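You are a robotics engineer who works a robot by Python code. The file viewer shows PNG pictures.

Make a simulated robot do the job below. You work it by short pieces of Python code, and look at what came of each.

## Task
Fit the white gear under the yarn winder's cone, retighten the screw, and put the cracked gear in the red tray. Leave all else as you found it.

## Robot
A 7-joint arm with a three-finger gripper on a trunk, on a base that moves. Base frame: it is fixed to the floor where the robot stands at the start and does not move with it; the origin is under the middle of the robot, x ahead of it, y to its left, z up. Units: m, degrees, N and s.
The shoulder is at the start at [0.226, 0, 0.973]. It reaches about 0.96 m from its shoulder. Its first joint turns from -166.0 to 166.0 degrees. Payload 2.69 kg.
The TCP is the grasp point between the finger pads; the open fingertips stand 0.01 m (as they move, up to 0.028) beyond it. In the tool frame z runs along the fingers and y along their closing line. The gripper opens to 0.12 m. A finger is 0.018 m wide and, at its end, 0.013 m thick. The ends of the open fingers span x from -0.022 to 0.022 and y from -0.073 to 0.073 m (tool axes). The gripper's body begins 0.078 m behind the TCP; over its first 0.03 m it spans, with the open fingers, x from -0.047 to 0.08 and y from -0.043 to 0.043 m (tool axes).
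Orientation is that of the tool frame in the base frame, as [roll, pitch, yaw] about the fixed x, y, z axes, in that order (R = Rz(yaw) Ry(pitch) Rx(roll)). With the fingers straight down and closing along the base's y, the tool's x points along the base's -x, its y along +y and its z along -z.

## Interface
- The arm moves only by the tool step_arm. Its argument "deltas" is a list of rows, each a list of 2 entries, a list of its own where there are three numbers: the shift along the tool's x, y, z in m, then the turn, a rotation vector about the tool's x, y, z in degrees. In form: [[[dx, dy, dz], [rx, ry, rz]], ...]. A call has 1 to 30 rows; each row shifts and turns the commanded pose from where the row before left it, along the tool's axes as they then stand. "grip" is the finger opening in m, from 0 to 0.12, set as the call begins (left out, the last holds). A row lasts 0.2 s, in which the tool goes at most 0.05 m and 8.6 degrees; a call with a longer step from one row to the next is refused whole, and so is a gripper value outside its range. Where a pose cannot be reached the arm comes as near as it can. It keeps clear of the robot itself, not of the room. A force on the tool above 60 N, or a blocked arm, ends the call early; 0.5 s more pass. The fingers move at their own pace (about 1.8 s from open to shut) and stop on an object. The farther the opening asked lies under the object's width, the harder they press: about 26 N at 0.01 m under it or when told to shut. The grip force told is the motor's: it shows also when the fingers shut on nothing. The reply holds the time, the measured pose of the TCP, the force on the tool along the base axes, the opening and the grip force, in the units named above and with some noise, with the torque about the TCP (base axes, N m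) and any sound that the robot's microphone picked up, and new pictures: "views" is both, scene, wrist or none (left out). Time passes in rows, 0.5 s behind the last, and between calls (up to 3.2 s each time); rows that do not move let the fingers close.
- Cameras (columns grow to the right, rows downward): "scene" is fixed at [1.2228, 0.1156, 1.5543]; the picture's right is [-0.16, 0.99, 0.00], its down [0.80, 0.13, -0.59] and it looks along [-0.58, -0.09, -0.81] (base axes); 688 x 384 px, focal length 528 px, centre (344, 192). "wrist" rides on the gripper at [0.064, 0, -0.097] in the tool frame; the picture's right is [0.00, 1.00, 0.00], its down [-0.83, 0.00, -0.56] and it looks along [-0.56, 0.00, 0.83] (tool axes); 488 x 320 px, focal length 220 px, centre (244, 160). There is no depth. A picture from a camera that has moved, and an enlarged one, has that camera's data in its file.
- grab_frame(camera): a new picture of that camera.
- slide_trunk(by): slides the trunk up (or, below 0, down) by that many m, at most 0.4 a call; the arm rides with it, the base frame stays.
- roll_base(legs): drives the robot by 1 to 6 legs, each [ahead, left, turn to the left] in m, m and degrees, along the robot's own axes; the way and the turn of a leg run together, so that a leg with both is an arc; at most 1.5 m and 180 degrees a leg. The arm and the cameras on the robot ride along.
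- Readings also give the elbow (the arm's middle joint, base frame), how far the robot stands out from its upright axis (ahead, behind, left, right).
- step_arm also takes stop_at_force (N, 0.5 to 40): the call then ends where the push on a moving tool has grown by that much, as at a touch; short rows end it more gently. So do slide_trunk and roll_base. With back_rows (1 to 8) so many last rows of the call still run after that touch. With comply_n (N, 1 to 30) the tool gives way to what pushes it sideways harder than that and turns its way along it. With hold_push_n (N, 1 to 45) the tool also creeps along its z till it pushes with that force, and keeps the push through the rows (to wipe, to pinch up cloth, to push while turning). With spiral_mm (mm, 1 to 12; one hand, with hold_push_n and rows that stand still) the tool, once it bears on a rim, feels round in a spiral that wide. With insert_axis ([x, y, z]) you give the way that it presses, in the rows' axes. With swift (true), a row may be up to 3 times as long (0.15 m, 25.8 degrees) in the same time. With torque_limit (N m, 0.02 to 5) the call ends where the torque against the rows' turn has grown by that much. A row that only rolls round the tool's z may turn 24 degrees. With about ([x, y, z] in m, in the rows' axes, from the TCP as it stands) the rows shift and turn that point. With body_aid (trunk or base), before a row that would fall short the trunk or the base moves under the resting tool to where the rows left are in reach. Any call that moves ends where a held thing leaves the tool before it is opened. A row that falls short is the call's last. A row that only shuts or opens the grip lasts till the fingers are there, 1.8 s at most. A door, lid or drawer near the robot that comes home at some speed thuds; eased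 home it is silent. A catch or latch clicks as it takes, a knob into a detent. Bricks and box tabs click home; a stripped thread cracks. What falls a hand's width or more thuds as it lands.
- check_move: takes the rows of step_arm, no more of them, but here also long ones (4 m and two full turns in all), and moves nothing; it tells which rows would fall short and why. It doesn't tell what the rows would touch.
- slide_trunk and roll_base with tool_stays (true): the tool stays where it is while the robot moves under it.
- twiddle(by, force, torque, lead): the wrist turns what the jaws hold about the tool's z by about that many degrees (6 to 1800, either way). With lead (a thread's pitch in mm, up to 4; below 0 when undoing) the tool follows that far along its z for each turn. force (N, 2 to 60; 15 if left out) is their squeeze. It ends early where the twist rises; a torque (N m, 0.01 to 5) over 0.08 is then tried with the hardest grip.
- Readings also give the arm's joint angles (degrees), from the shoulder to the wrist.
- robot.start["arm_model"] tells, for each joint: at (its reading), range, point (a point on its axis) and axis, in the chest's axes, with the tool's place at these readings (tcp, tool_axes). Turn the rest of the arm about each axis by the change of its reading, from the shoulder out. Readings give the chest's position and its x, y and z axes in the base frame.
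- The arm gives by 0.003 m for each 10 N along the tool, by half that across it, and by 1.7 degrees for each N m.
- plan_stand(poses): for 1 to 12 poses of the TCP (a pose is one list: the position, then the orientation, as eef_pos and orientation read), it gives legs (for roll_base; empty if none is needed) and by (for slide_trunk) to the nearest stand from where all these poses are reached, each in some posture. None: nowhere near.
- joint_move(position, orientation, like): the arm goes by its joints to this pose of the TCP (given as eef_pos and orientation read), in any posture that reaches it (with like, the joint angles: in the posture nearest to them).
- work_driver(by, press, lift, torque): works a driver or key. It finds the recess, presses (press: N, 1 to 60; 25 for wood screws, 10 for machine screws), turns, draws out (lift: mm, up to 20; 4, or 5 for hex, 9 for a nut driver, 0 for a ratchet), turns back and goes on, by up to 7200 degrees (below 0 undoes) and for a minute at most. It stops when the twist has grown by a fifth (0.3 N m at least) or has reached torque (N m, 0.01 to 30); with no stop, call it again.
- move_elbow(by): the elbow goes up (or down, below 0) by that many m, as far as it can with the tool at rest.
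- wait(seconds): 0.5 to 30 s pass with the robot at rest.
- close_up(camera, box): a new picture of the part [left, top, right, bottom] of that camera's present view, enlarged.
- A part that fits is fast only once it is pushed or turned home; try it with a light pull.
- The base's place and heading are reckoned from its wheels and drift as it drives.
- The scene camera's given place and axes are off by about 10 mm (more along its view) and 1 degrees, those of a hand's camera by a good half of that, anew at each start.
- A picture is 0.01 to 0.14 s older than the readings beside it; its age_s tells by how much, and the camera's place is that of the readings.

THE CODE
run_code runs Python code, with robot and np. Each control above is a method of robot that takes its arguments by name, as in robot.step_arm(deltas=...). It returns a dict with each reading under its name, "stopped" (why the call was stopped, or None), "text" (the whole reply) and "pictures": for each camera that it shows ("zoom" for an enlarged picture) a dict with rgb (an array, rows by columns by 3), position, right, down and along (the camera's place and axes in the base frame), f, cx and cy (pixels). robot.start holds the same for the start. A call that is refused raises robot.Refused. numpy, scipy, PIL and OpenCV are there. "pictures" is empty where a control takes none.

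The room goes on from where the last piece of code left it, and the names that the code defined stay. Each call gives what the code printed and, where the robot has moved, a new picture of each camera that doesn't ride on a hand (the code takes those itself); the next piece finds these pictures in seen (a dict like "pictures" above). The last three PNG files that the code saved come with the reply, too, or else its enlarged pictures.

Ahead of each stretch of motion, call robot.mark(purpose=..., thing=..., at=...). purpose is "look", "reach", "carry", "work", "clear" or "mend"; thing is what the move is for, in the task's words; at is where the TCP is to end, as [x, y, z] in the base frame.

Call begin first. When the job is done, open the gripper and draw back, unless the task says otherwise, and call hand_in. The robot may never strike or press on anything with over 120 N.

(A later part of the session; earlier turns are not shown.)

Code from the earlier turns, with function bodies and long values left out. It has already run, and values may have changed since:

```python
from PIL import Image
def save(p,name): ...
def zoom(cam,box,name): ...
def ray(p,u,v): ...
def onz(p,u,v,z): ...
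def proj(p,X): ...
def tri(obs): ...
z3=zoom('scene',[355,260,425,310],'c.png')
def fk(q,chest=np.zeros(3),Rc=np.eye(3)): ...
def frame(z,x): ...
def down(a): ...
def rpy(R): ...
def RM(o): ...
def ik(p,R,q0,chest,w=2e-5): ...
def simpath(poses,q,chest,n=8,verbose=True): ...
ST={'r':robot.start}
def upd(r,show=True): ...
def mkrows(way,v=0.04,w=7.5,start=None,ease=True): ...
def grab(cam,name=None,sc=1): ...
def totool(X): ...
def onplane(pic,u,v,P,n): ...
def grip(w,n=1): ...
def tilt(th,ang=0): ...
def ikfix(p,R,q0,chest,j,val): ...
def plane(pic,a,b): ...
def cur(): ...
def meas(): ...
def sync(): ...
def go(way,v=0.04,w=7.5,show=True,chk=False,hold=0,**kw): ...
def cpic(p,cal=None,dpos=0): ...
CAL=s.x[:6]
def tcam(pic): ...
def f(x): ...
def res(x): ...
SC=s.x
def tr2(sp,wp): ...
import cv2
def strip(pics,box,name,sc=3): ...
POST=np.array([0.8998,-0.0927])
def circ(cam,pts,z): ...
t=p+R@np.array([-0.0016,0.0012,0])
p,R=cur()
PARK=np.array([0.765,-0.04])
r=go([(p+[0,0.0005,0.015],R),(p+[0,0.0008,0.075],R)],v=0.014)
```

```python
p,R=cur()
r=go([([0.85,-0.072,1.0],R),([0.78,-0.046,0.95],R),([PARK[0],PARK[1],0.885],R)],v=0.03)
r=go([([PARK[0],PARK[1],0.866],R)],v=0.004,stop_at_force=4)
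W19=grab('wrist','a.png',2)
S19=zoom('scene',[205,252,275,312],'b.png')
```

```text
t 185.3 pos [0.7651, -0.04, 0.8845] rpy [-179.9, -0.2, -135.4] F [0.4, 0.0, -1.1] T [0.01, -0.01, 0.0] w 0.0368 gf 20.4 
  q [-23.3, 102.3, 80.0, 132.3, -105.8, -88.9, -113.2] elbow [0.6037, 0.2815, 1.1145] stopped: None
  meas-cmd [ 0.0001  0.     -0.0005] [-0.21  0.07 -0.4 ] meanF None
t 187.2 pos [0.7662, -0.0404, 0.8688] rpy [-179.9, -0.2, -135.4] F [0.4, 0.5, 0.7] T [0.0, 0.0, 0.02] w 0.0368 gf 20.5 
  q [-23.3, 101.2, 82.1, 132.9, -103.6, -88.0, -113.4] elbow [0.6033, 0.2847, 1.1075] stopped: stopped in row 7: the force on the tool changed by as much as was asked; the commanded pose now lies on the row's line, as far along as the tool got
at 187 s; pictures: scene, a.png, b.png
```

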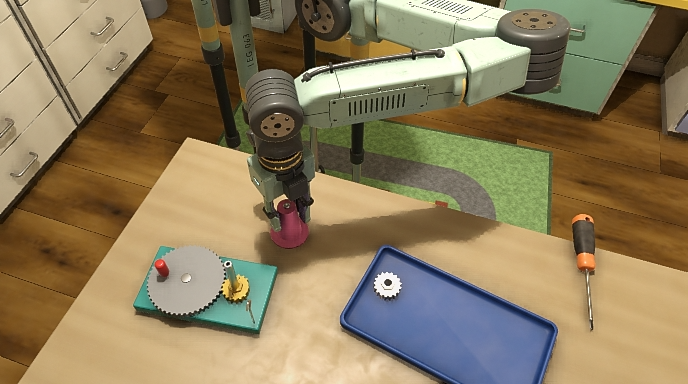

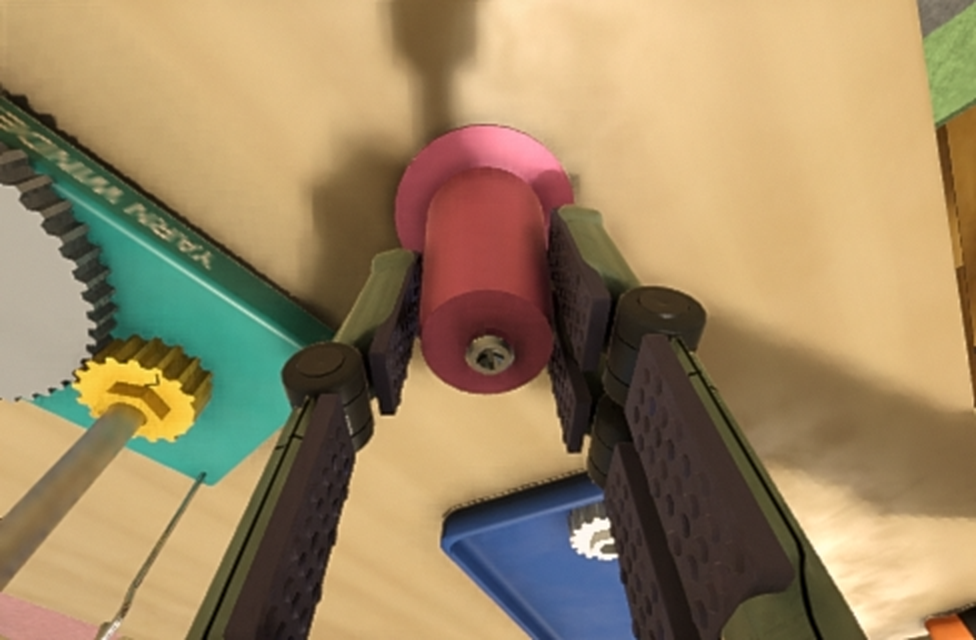

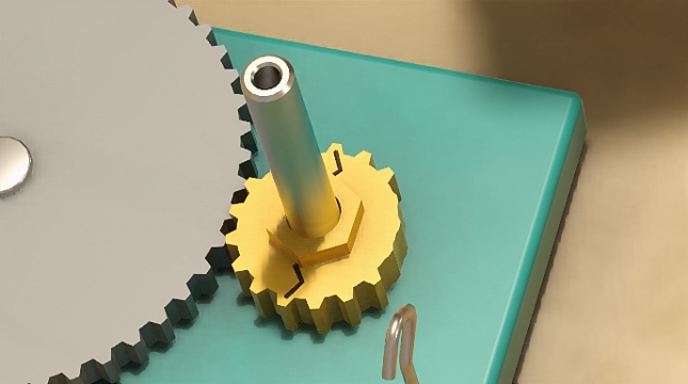

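```python
PARKP,PARKR=cur()
y19=zoom('wrist',[0,160,120,240],'a.png')
S20=zoom('scene',[208,268,268,308],'b.png')
from scipy.ndimage import map_coordinates
def topview(pic,cal,c,z,half=0.03,n=600):
    cam=cpic(pic,cal);g=(np.arange(n)+.5)/n*2*half-half
    X=np.stack([c[0]+g[:,None]+0*g[None,:],c[1]+g[None,:]+0*g[:,None],np.full((n,n),z)],-1)  # rows: +x, cols: +y
    d=X-cam['position'];zz=d@cam['along']
    u=cam['cx']+cam['f']*(d@cam['right'])/zz;v=cam['cy']+cam['f']*(d@cam['down'])/zz
    return cv2.remap(np.asarray(pic['rgb']).astype(np.uint8),(u-.5).astype(np.float32),(v-.5).astype(np.float32),cv2.INTER_CUBIC)
def deco(im,radii=(),half=0.03):
    im=im.copy();n=len(im)
    for r_ in radii: cv2.circle(im,(n//2,n//2),int(r_/half*n/2),(255,0,0),1)
    cv2.drawMarker(im,(n//2,n//2),(255,0,0),cv2.MARKER_CROSS,20,1);return im
WG=np.array([0.8465,0.137])
Image.fromarray(np.hstack([deco(topview(S20,SC,POST,0.836),(0.0217,)),deco(topview(y19,CAL,POST,0.836),(0.0217,)),deco(topview(z3,SC,WG,0.822),(0.0217,))])).save('c.png')
o,d=ray(cpic(S19,SC),267,75);print('post top',o+d*((POST-o[:2])@d[:2])/(d[:2]@d[:2]))
```

```text
post top [ 0.8999 -0.0929  0.9078]
at 187 s; pictures: a.png, b.png, c.png
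```

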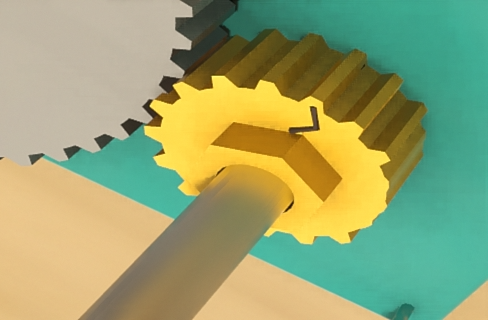

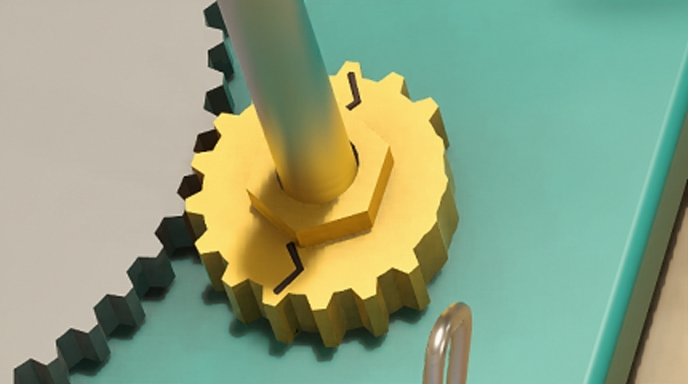

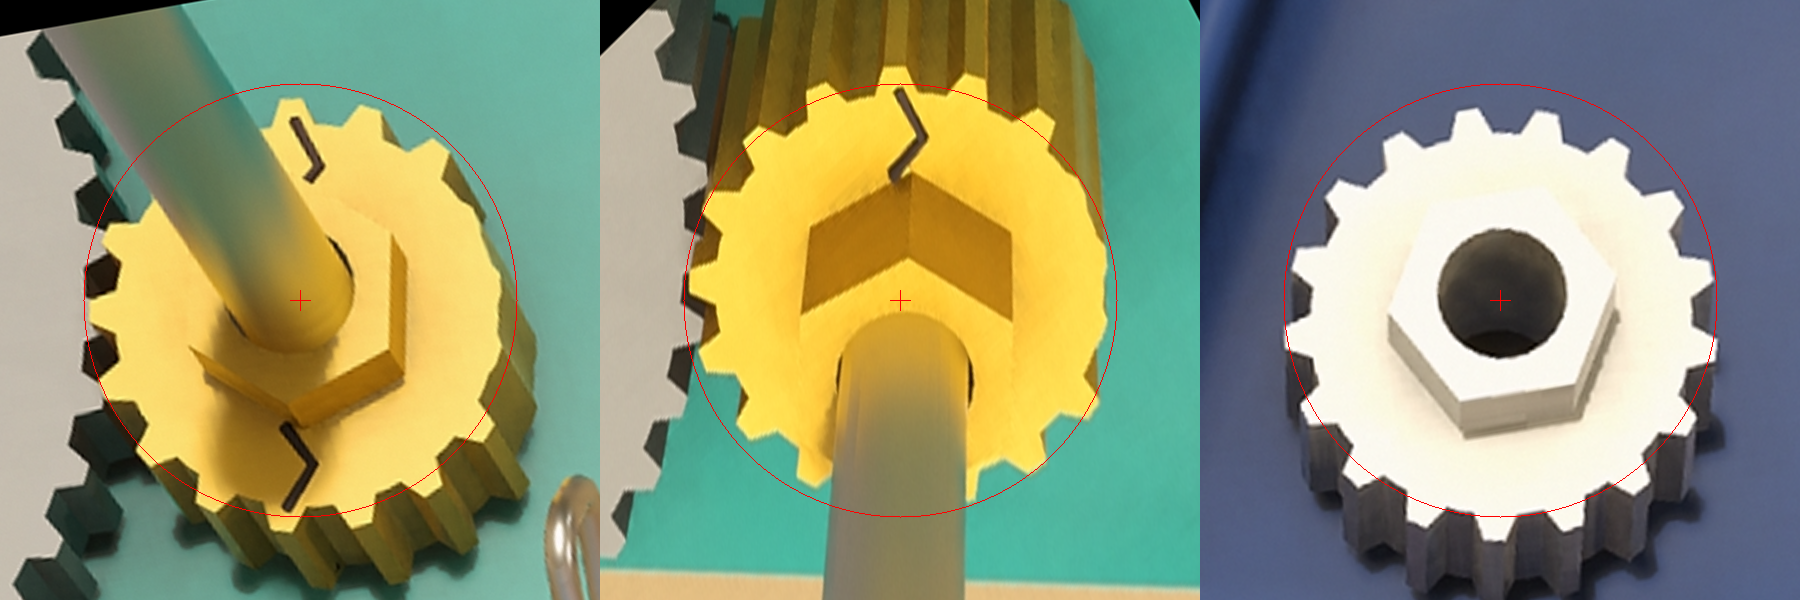

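```python
ST['p']=np.array([0.7655,-0.0402,0.869]);ST['R']=RM([-179.9,-0.2,-135.4]);PARKP,PARKR=cur()
robot.mark(purpose='clear',thing='cone',at=[0.7655,-0.04,0.93])
r=grip(0.056)
W20=grab('wrist');y20=zoom('wrist',[184,50,304,210],'c.png')
robot.mark(purpose='reach',thing='cracked gear',at=[0.9,-0.0925,0.848])
p,R=cur()
r=go([(p+[0,0,0.055],R),([0.83,-0.066,0.955],down(240)),([0.8998,-0.0922,0.94],down(253.3)),([0.8998,-0.0922,0.878],down(253.3))],v=0.03)
W21=grab('wrist','a.png',2)
y21=zoom('wrist',[184,80,304,180],'b.png')
```

```text
t 188.1 pos [0.7643, -0.0394, 0.8696] rpy [-179.9, -0.2, -135.4] F [-1.4, 0.1, 0.2] T [-0.01, -0.01, 0.01] w 0.0558 gf 0.0 
  q [-23.3, 101.2, 82.1, 133.1, -103.6, -87.9, -113.6] elbow [0.6033, 0.2847, 1.1075] stopped: None
t 190.8 pos [0.8984, -0.0911, 0.8771] rpy [-180.0, 0.0, -106.6] F [0.9, 0.3, 0.1] T [0.01, -0.04, -0.04] w 0.0558 gf 0.1 
  q [-4.0, 105.4, 90.0, 106.1, -104.8, -85.8, -133.6] elbow [0.6911, 0.2036, 1.1302] stopped: None
  meas-cmd [-0.0014  0.0011 -0.0009] [-0.  -0.   0.1] meanF None
at 191 s; pictures: scene, c.png, a.png, b.png
```

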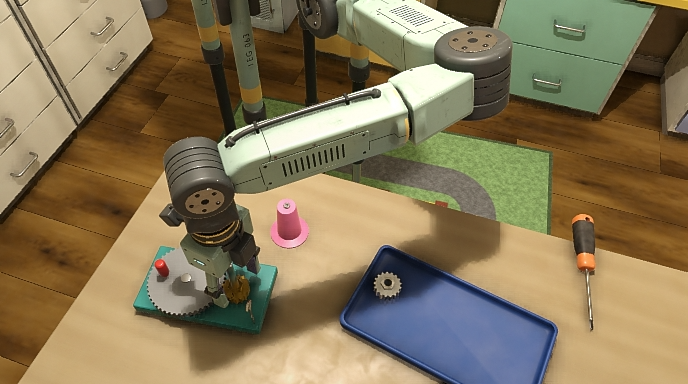

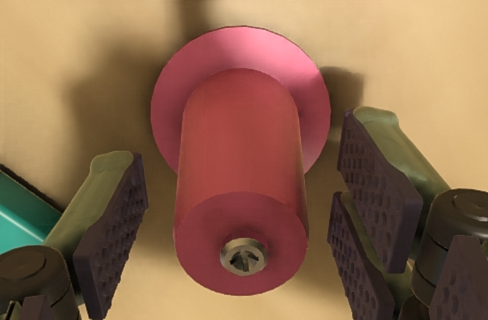

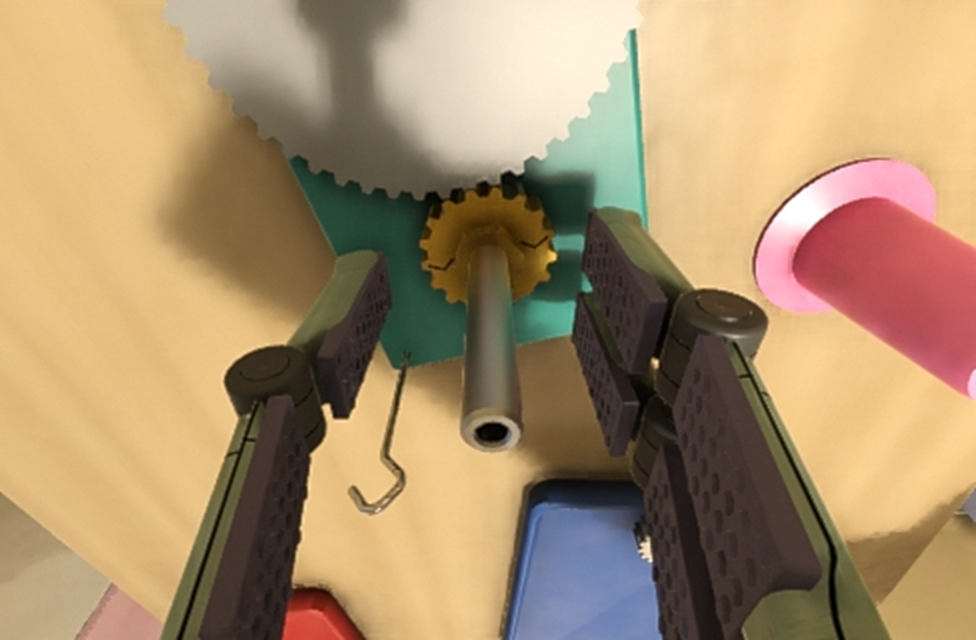

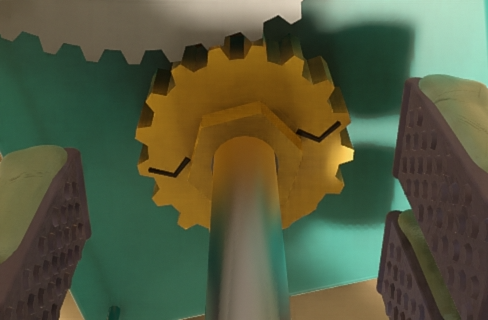

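```python
def toolview(pic,z,c=(0,0),half=0.03,n=600):
    cam=tcam(pic);q=dict(cam);q['rgb']=pic['rgb'];return topview(q,np.zeros(6),c,z,half,n)
tips=[(353,155),(349,114),(329,78),(297,53),(256,44),(215,47),(178,66),(149,97),(137,133),(139,169),(157,201),(186,226),(315,217),(341,191)]
for zz in (0.040,0.042,0.044,0.046):
    print(zz,circ(tcam(y21),tips,zz),'post top',onz(tcam(W21),492/2,430/2,zz-0.074),circ(tcam(W21),[(461/2,429/2),(523/2,429/2),(492/2,407/2),(492/2,451/2)],zz-0.073))
c_,_=circ(tcam(y21),tips,0.043);print([round(np.degrees(np.arctan2(*(onz(tcam(y21),u,v,0.043)[:2]-c_)[::-1])),1) for u,v in tips])
bg=[(30,62),(60,64),(97,65),(134,65),(173,62),(211,51),(250,42),(10,50)]
print([onz(tcam(y21),u,v,0.045)[:2] for u,v in bg], onz(tcam(W21),546/2,158/2,0.045),onz(tcam(W21),568/2,138/2,0.045),onz(tcam(W21),590/2,114/2,0.045))
```

```text
0.04 (array([0.0007, 0.0014]), 0.021687384337282355) post top [ 0.0022  0.0011 -0.034 ] (array([0.001 , 0.0011]), 0.005783357170124386)
0.042 (array([-0.0002,  0.0014]), 0.022025937784619875) post top [-0.0001  0.0012 -0.032 ] (array([-0.0012,  0.0012]), 0.0059932110819090915)
0.044 (array([-0.0012,  0.0014]), 0.022364491231957422) post top [-0.0024  0.0012 -0.03  ] (array([-0.0035,  0.0012]), 0.006203064993693789)
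0.046 (array([-0.0022,  0.0014]), 0.022703044679294952) post top [-0.0046  0.0013 -0.028 ] (array([-0.0057,  0.0013]), 0.006412918905478508)
[np.float64(92.3), np.float64(68.5), np.float64(46.0), np.float64(25.3), np.float64(4.8), np.float64(-15.2), np.float64(-36.0), np.float64(-58.4), np.float64(-79.7), np.float64(-100.6), np.float64(-122.0), np.float64(-144.5), np.float64(136.0), np.float64(114.7)]
[array([ 0.0171, -0.04  ]), array([ 0.0167, -0.0343]), array([ 0.0165, -0.0272]), array([ 0.0165, -0.0201]), array([ 0.0171, -0.0126]), array([ 0.0193, -0.0052]), array([0.021 , 0.0022]), array([ 0.0194, -0.0434])] [0.0294 0.018  0.045 ] [0.0349 0.0238 0.045 ] [0.0413 0.0293 0.045 ]
at 191 s; pictures: none, as the robot has not moved
```

```python
p,R=cur();t=p+R@np.array([0.0003,0.0010,0.026])
r=go([(t,R)],grip=0.052,v=0.015)
yb=zoom('wrist',[184,100,304,200],'c.png')
r=grip(0.035,3);print(r.get('mean force'))
GEARP,GEARR=cur();print(GEARP)
W22=grab('wrist','a.png',2)
y22=zoom('wrist',[184,100,304,200],'b.png')
```

```text
t 191.8 pos [0.898, -0.0916, 0.8521] rpy [180.0, 0.2, -106.4] F [-1.0, -0.5, -0.1] T [0.0, -0.03, -0.01] w 0.0516 gf 0.0 
  q [-3.8, 103.5, 92.1, 106.8, -102.3, -84.3, -134.2] elbow [0.6938, 0.2033, 1.1176] stopped: None
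  meas-cmd [-0.0008  0.0006  0.0001] [ 0.19 -0.06  0.3 ] meanF None
t 193.4 pos [0.8979, -0.0913, 0.8522] rpy [180.0, 0.2, -106.4] F [-0.5, -0.9, 0.1] T [0.0, 0.0, 0.01] w 0.0399 gf 11.8 
  q [-3.8, 103.5, 92.1, 106.8, -102.3, -84.3, -134.2] elbow [0.6938, 0.2033, 1.1176] stopped: None
[0.06, -0.12, 0.23]
[ 0.8988 -0.0922  0.852 ]
at 193 s; pictures: scene, c.png, a.png, b.png
```

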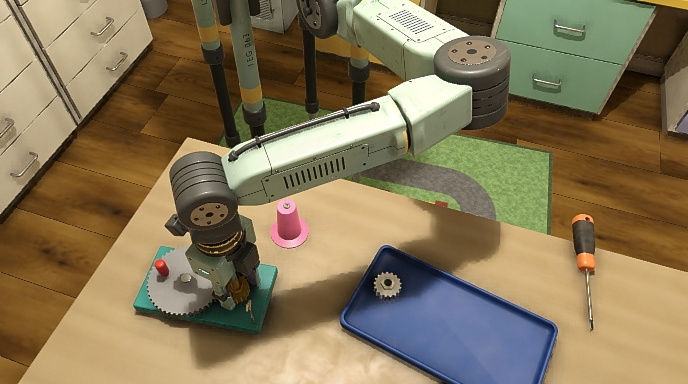

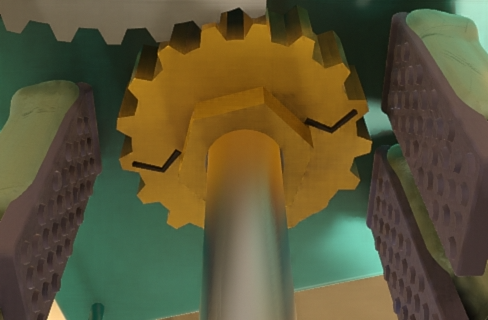

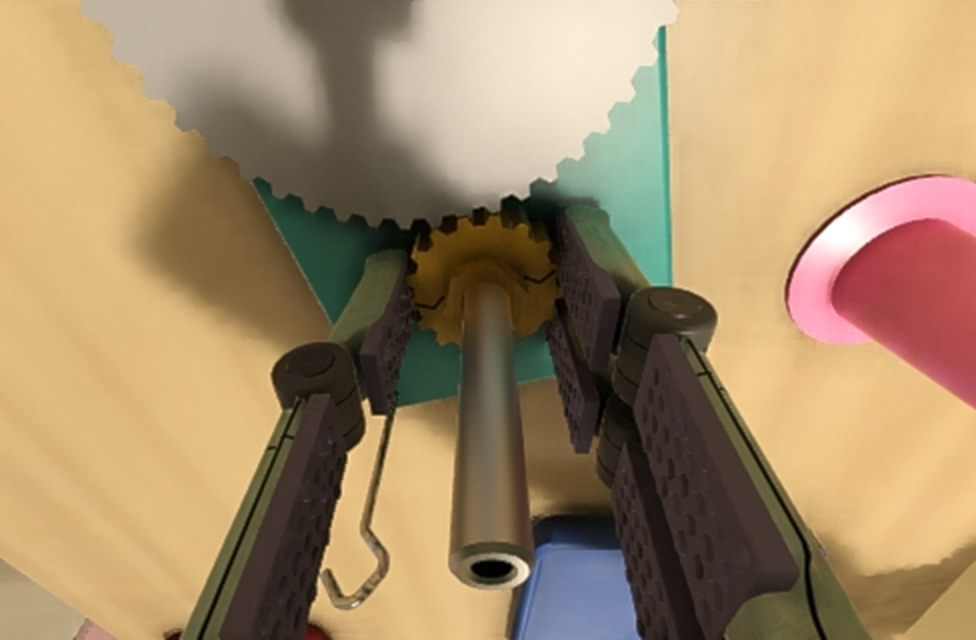

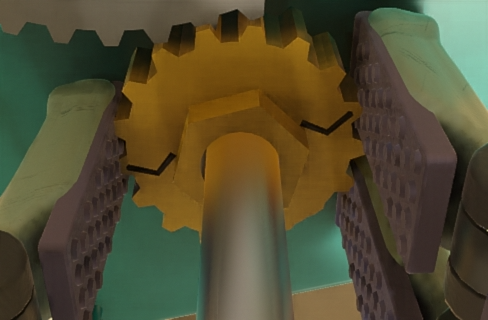

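```python
p,R=cur()
robot.mark(purpose='carry',thing='cracked gear',at=[1.14,0.203,0.838])
r=go([(p+[0,0,0.104],R)],v=0.013)
W23=grab('wrist');y23=zoom('wrist',[184,100,304,200],'c.png');S23=zoom('scene',[190,230,290,330],'b.png')
way=[([0.98,0.01,0.965],tilt(86,50)),([1.10,0.165,0.93],tilt(77,22)),([1.136,0.202,0.862],tilt(75,17))]
go(way,chk=True)
```

```text
t 195.7 pos [0.8982, -0.093, 0.956] rpy [180.0, 0.1, -106.5] F [0.0, 0.5, -0.1] T [0.01, 0.02, 0.0] w 0.0399 gf 12.3 
  q [-4.0, 110.9, 83.2, 101.9, -111.8, -92.1, -131.6] elbow [0.6812, 0.1959, 1.1668] stopped: None
  meas-cmd [-0.0006 -0.0008  0.    ] [ 0.1  -0.03  0.2 ] meanF None
12 every row is in reach
at 196 s; pictures: scene, c.png, b.png
```

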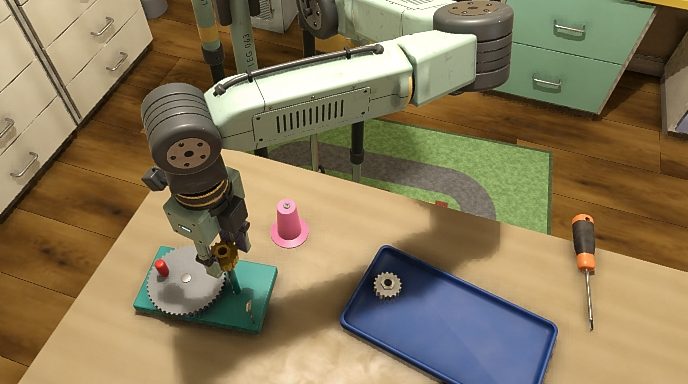

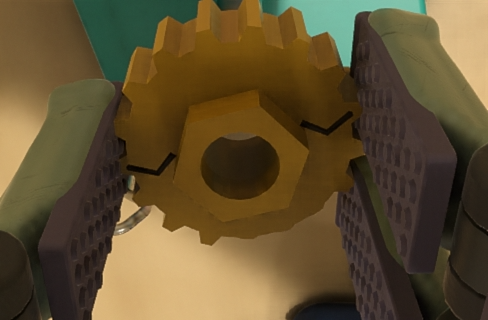

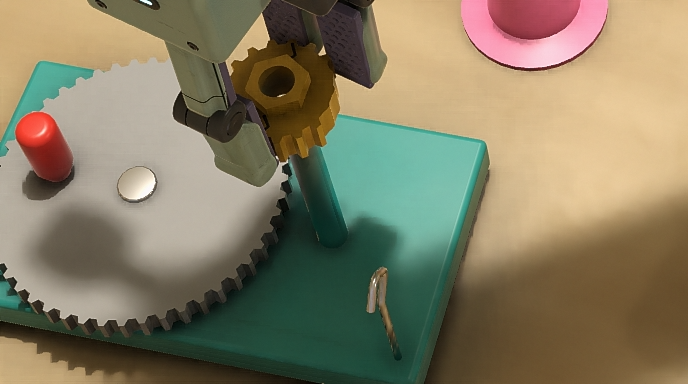

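```python
r=go(way)
W24=grab('wrist','a.png',2)
S24=zoom('scene',[205,252,275,312],'b.png')
```

```text
t 198.6 pos [1.1347, 0.2015, 0.8623] rpy [179.7, 15.3, -163.0] F [-0.7, 0.3, -1.0] T [0.0, 0.02, -0.02] w 0.0399 gf 12.3 
  q [0.3, 95.0, 89.7, 47.7, -87.1, -79.7, -24.1] elbow [0.7175, 0.1904, 1.0662] stopped: None
  meas-cmd [-0.0013 -0.0005  0.0003] [ 0.36 -0.2   0.08] meanF None
at 199 s; pictures: scene, a.png, b.png
```

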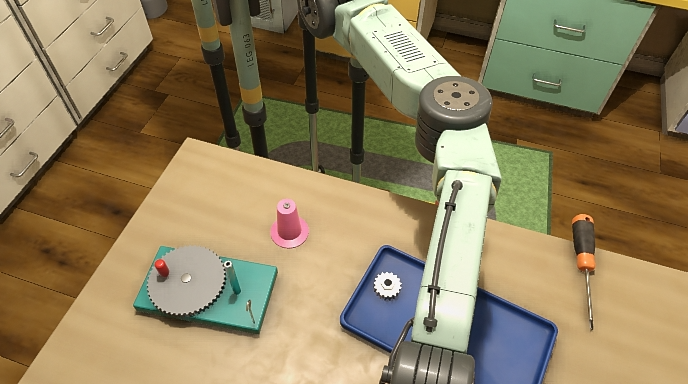

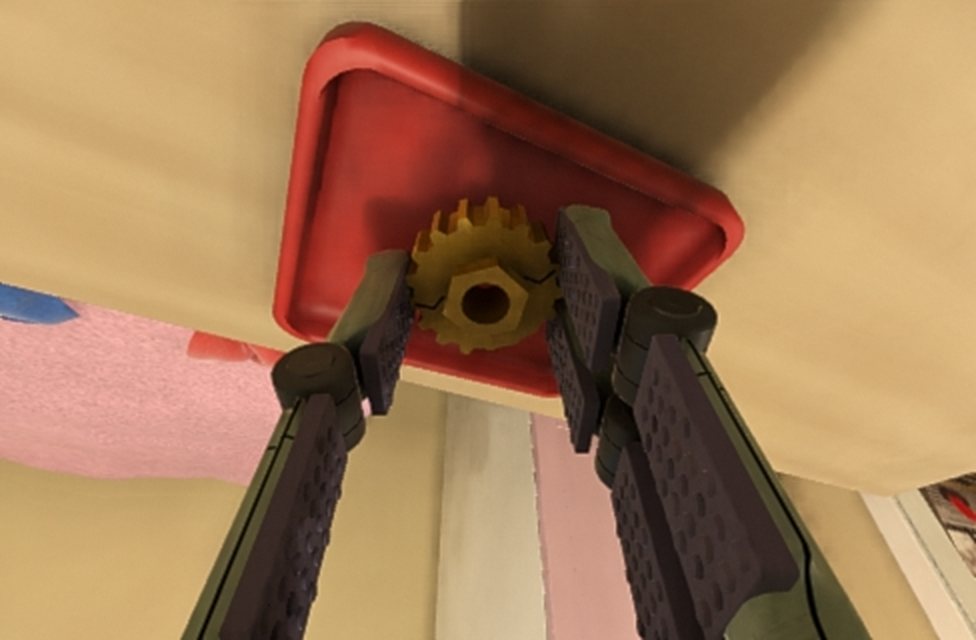

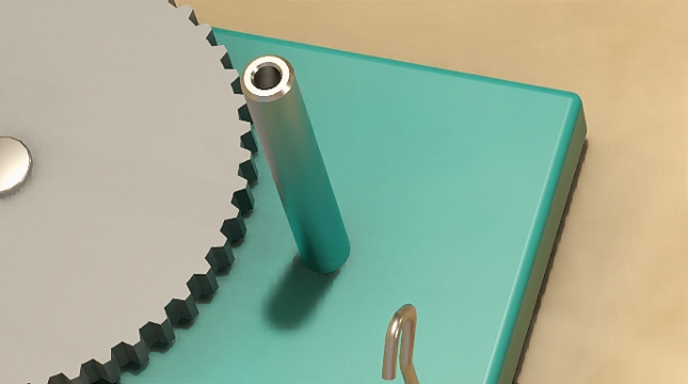

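```python
print([onz(cpic(W24),u/2,v/2,0.818) for u,v in [(335,60),(735,228),(283,325),(560,395)]])
r=go([([1.139,0.204,0.846],tilt(80,17))],v=0.012)
r=go([([1.139,0.204,0.832],tilt(80,17))],v=0.004,stop_at_force=2.5)
robot.mark(purpose='clear',thing='cracked gear',at=[1.13,0.20,0.90])
r=grip(0.056)
W25=grab('wrist','c.png',2)
p,R=cur();WG=np.array([0.8467,0.1373])
robot.mark(purpose='reach',thing='white gear',at=[WG[0],WG[1],0.834])
r=go([(p+[-0.009,-0.003,0.055],R),([0.98,0.168,0.925],tilt(87,40)),([0.87,0.142,0.905],down(235)),([WG[0],WG[1],0.862],down(237.3))])
W26=grab('wrist','a.png',2)
y26=zoom('wrist',[184,80,304,180],'b.png')
```

```text
[array([1.1016, 0.1561, 0.818 ]), array([1.1146, 0.2819, 0.818 ]), array([1.2082, 0.1409, 0.818 ]), array([1.2269, 0.2714, 0.818 ])]
t 199.7 pos [1.1391, 0.2074, 0.8484] rpy [179.9, 10.2, -163.0] F [-0.2, 0.1, -0.4] T [0.01, -0.02, 0.0] w 0.0399 gf 12.6 
  q [8.1, 93.6, 89.5, 31.9, -88.6, -83.6, -15.6] elbow [0.7403, 0.149, 1.0593] stopped: None
  meas-cmd [0.0001 0.0034 0.0024] [ 0.15 -0.16  0.02] meanF None
t 201.2 pos [1.1375, 0.2063, 0.8382] rpy [179.9, 10.2, -163.0] F [0.6, -0.3, 0.5] T [0.01, 0.01, -0.01] w 0.0399 gf 12.3 
  q [7.8, 92.8, 89.3, 32.5, -88.0, -83.1, -16.0] elbow [0.7399, 0.1535, 1.0514] stopped: stopped in row 5: the force on the tool changed by as much as was asked; the commanded pose now lies on the row's line, as far along as the tool got
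t 202.0 pos [1.1376, 0.2062, 0.8382] rpy [179.9, 10.2, -163.0] F [0.1, -0.5, 0.6] T [-0.02, 0.0, -0.01] w 0.0561 gf 0.1 
  q [7.8, 92.8, 89.2, 32.5, -88.0, -83.1, -16.0] elbow [0.7399, 0.1535, 1.0514] stopped: None
t 204.7 pos [0.8455, 0.1358, 0.8646] rpy [179.9, -0.1, -122.7] F [-0.7, -0.4, -0.6] T [-0.04, 0.0, 0.0] w 0.0561 gf 0.0 
  q [-35.5, 96.6, 84.6, 112.7, -98.3, -92.5, -93.5] elbow [0.5363, 0.3209, 1.0782] stopped: None
  meas-cmd [-0.0012 -0.0015  0.0026] [-0.03  0.14 -0.  ] meanF None
at 205 s; pictures: scene, c.png, a.png, b.png
```

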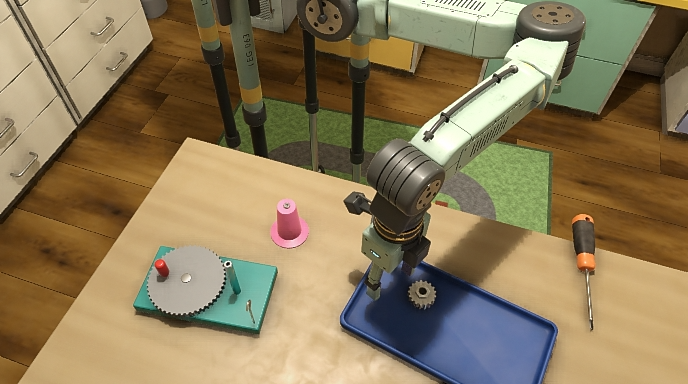

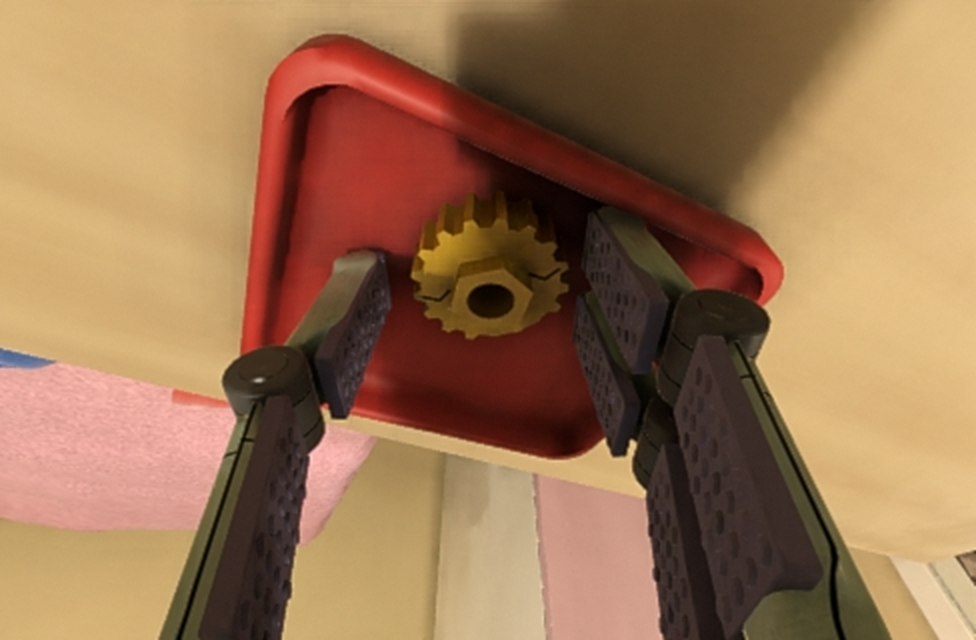

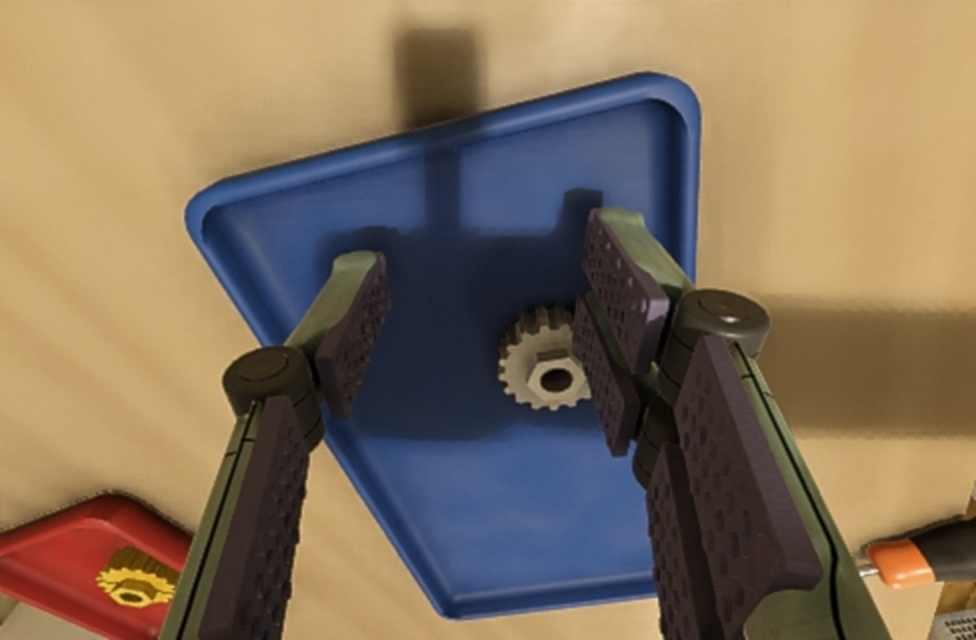

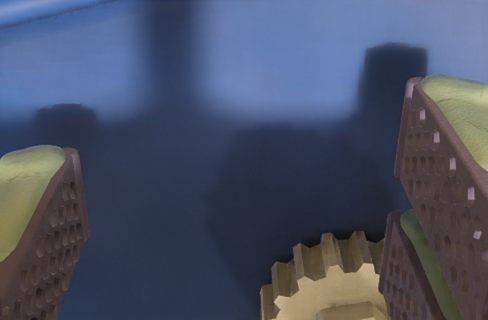

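```python
z27=zoom('scene',[390,270,460,320],'a.png')
y27=zoom('wrist',[230,140,320,220],'b.png')
S27=grab('scene')
X,e=tri([(cpic(S27,SC),423,292),(cpic(W26),556/2,380/2)]);print(X,e)
WG=onz(cpic(W26),556/2,380/2,0.825)[:2];print(WG)
Image.fromarray(np.hstack([deco(topview(z27,SC,WG,0.819),(0.0217,)),deco(topview(y27,CAL,WG,0.819),(0.0217,))])).save('c.png')
S28=robot.close_up(camera='scene',box=[205,252,275,312])['pictures']['zoom']
print('winder shift',cv2.phaseCorrelate(np.asarray(S24['rgb']).mean(2),np.asarray(S28['rgb']).mean(2)))
```

```text
[0.8522 0.1939 0.8238] [0.0014166298216823742, 0.0014166298216826076]
[0.8511 0.1943]
winder shift ((0.005711868473440518, -0.0014868201504896206), 0.9864527447299614)
at 205 s; pictures: a.png, b.png, c.png
```

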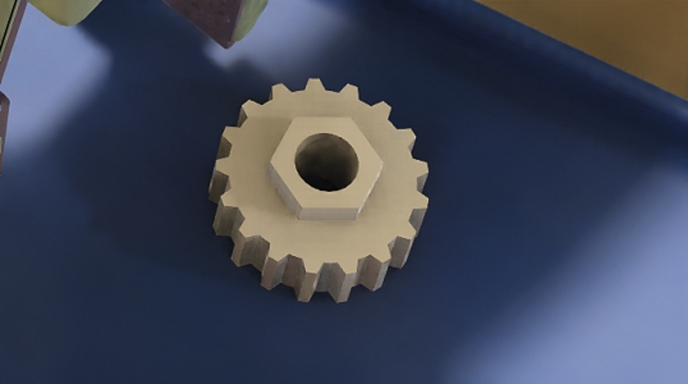

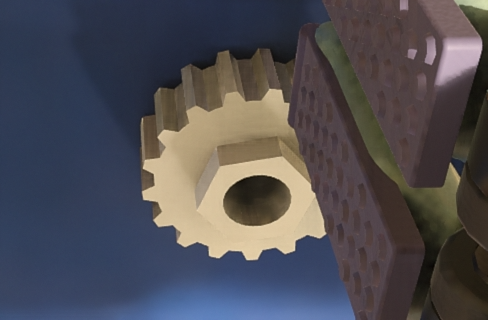

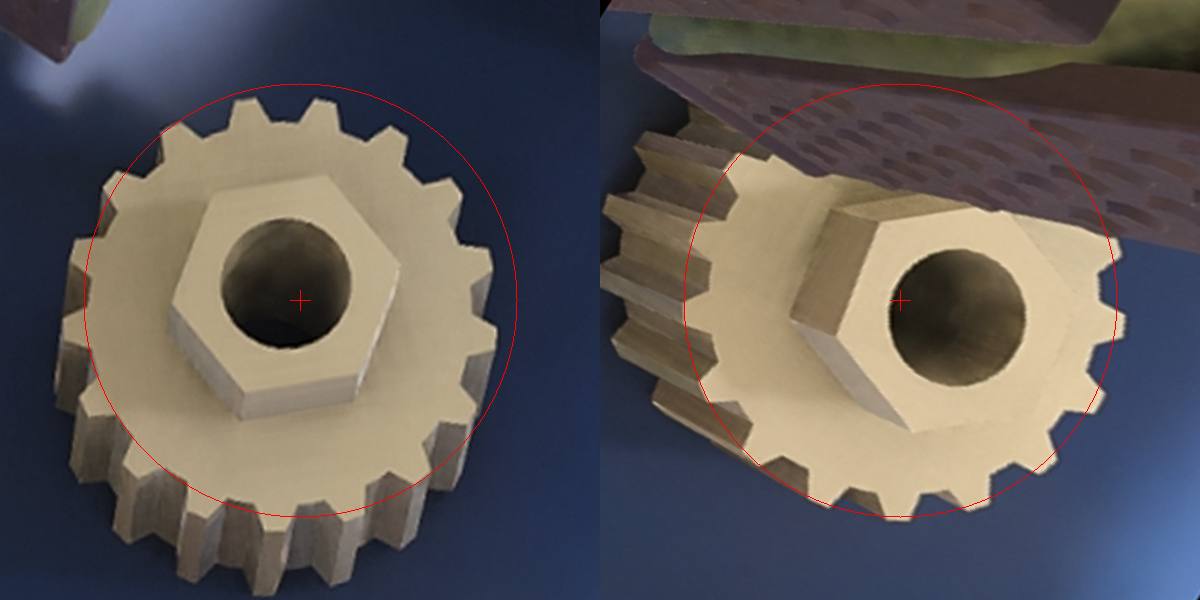

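```python
WG=np.array([0.8517,0.194]);nw=np.array([np.cos(np.radians(160.6)),np.sin(np.radians(160.6))])
print('rim inner edge',[(onz(cpic(W26),u/2,v/2,0.818)[:2]-WG)@nw for u,v in [(686,130),(684,265)]])
ST['p']=ST['p']+[-0.0005,-0.0003,0.0015]
robot.mark(purpose='reach',thing='white gear',at=[WG[0],WG[1],0.836])
r=go([([WG[0],WG[1],0.861],down(173.9))],grip=0.053)
W28=grab('wrist','a.png',2)
y28=zoom('wrist',[184,80,304,180],'b.png')
Image.fromarray(np.hstack([deco(toolview(y21,0.041),(0.0218,)),deco(toolview(y28,0.041),(0.0218,))])).save('c.png')
```

```text
rim inner edge [np.float64(0.05028339257138793), np.float64(0.050558379179786235)]
t 207.3 pos [0.8541, 0.1931, 0.8601] rpy [179.9, -0.2, 174.0] F [0.1, -0.3, 0.5] T [-0.02, 0.03, -0.02] w 0.0533 gf 0.0 
  q [-38.2, 93.3, 83.6, 106.9, -94.8, -95.4, -21.7] elbow [0.5219, 0.3273, 1.0619] stopped: None
  meas-cmd [ 0.0024 -0.0009 -0.0009] [0.12 0.19 0.1 ] meanF None
at 207 s; pictures: scene, a.png, b.png, c.png
```

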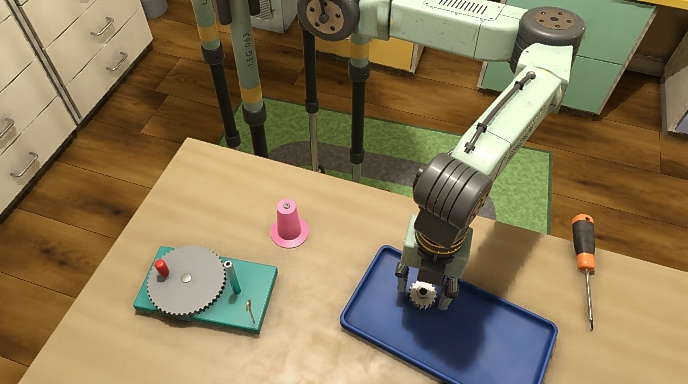

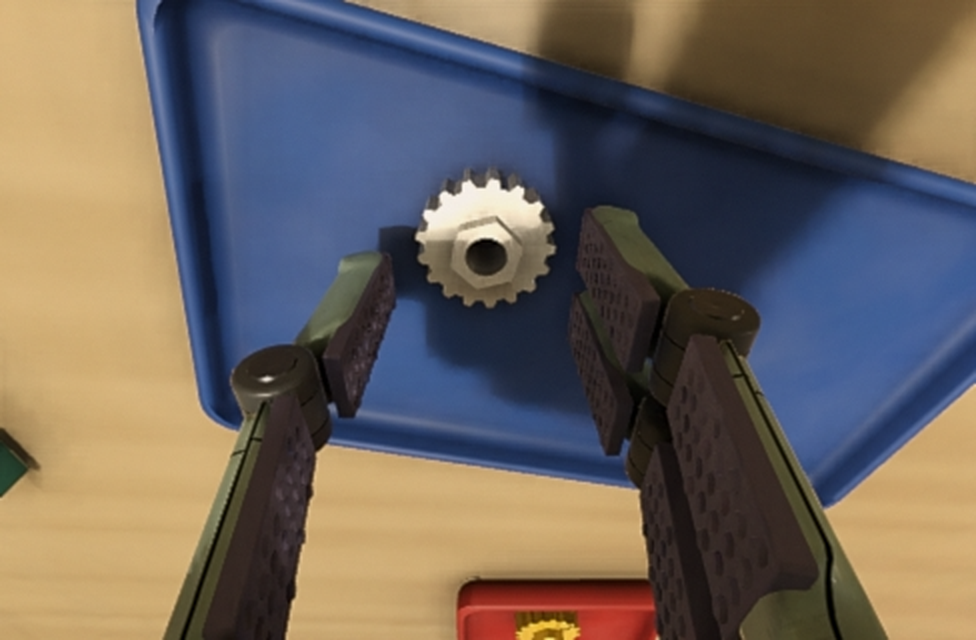

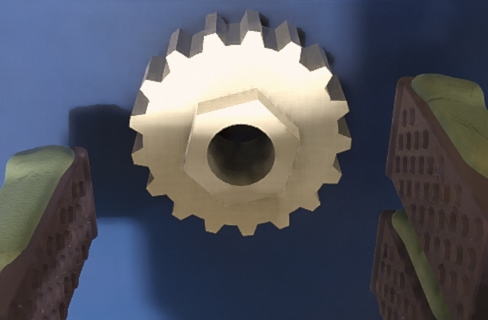

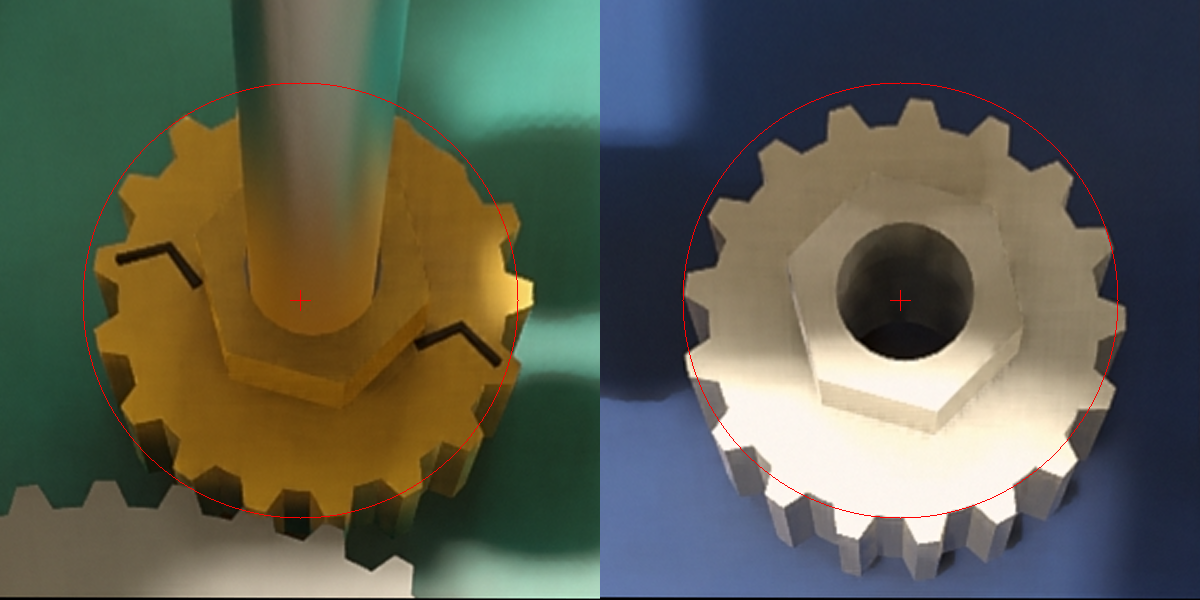

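```python
p,R=cur();t=p+R@np.array([0.0026,0.0005,0.0245])
r=go([(t,R)],v=0.015)
yb2=zoom('wrist',[184,100,304,200],'c.png')
r=grip(0.034,2)
y29=zoom('wrist',[184,100,304,200],'b.png')
Image.fromarray(np.hstack([deco(toolview(y23,0.015),(0.0218,)),deco(toolview(y29,0.015),(0.0218,))])).save('a.png')
```

```text
t 208.3 pos [0.8515, 0.1936, 0.836] rpy [179.9, -0.2, 174.1] F [-0.4, -0.1, -0.8] T [0.01, 0.01, -0.02] w 0.0533 gf 0.1 
  q [-38.7, 91.3, 85.7, 107.8, -92.4, -94.0, -21.9] elbow [0.5201, 0.3298, 1.045] stopped: None
  meas-cmd [ 0.0023 -0.0012 -0.0005] [0.12 0.19 0.2 ] meanF None
t 209.3 pos [0.8515, 0.1935, 0.836] rpy [179.9, -0.2, 174.1] F [0.6, 0.2, -0.8] T [-0.07, 0.0, 0.0] w 0.0402 gf 12.6 
  q [-38.7, 91.3, 85.7, 107.8, -92.4, -94.0, -21.9] elbow [0.5198, 0.3263, 1.0478] stopped: None
at 209 s; pictures: scene, c.png, b.png, a.png
```

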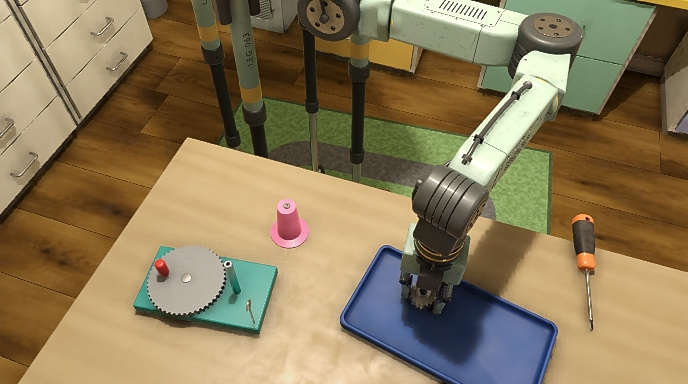

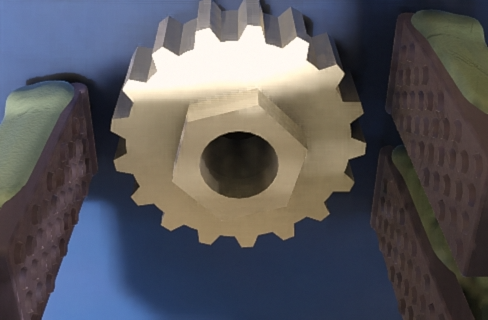

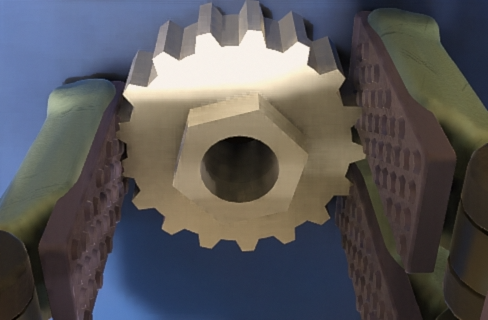

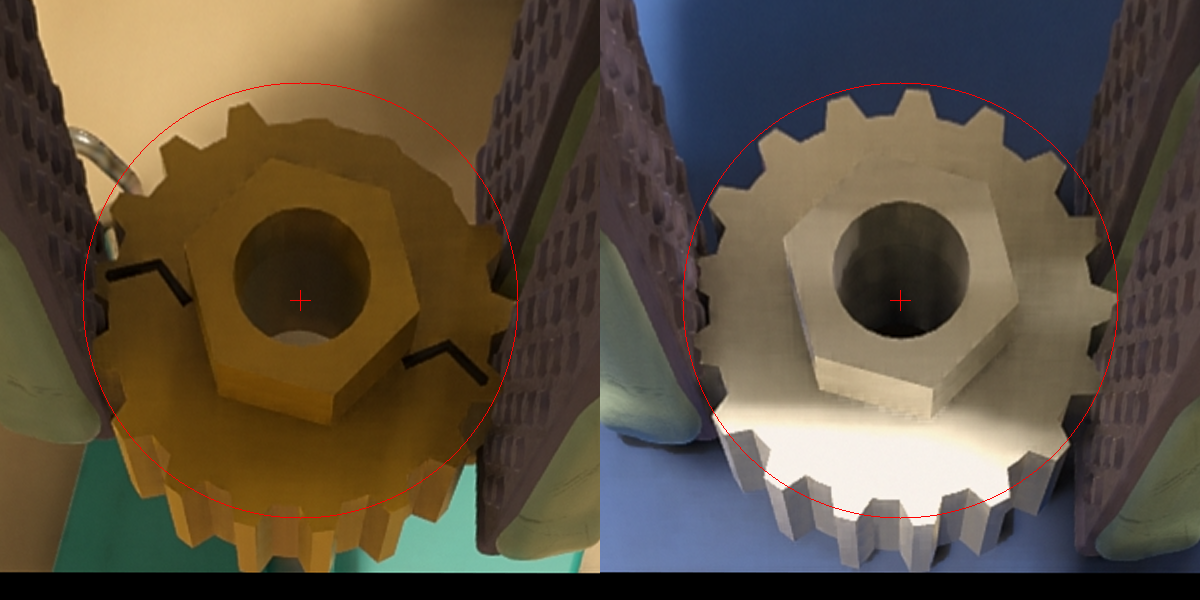

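```python
ST['p']=ST['p']+[0.0015,-0.001,0]
p,R=cur()
robot.mark(purpose='carry',thing='white gear',at=GEARP.tolist())
r=go([(p+[0,0,0.04],R),([0.872,0.08,0.945],down(208)),(GEARP+[0,0,0.104],GEARR)],hold=1)
W30=grab('wrist');y30=zoom('wrist',[184,100,304,200],'c.png');S30=zoom('scene',[190,230,290,330],'b.png')
def blend(a,b,name,sc=2):
    a=np.asarray(a['rgb']).astype(float).mean(2);b=np.asarray(b['rgb']).astype(float).mean(2);b*=a.mean()/b.mean()
    im=Image.fromarray(np.clip(np.stack([a,b,b],-1),0,255).astype(np.uint8));im.resize((im.width*sc,im.height*sc),Image.BICUBIC).save(name)
blend(W23,W30,'a.png');blend(S23,S30,'b.png')
```

```text
t 212.7 pos [0.9001, -0.0935, 0.9541] rpy [180.0, -0.4, -106.4] F [-0.3, -0.9, 0.5] T [0.02, 0.0, 0.04] w 0.0402 gf 12.4 
  q [-3.7, 109.2, 82.1, 101.8, -110.6, -93.3, -132.0] elbow [0.6846, 0.1958, 1.1547] stopped: None
  meas-cmd [ 0.0013 -0.0013 -0.0019] [-0.38  0.11  0.3 ] meanF None
at 213 s; pictures: scene, c.png, a.png, b.png
```

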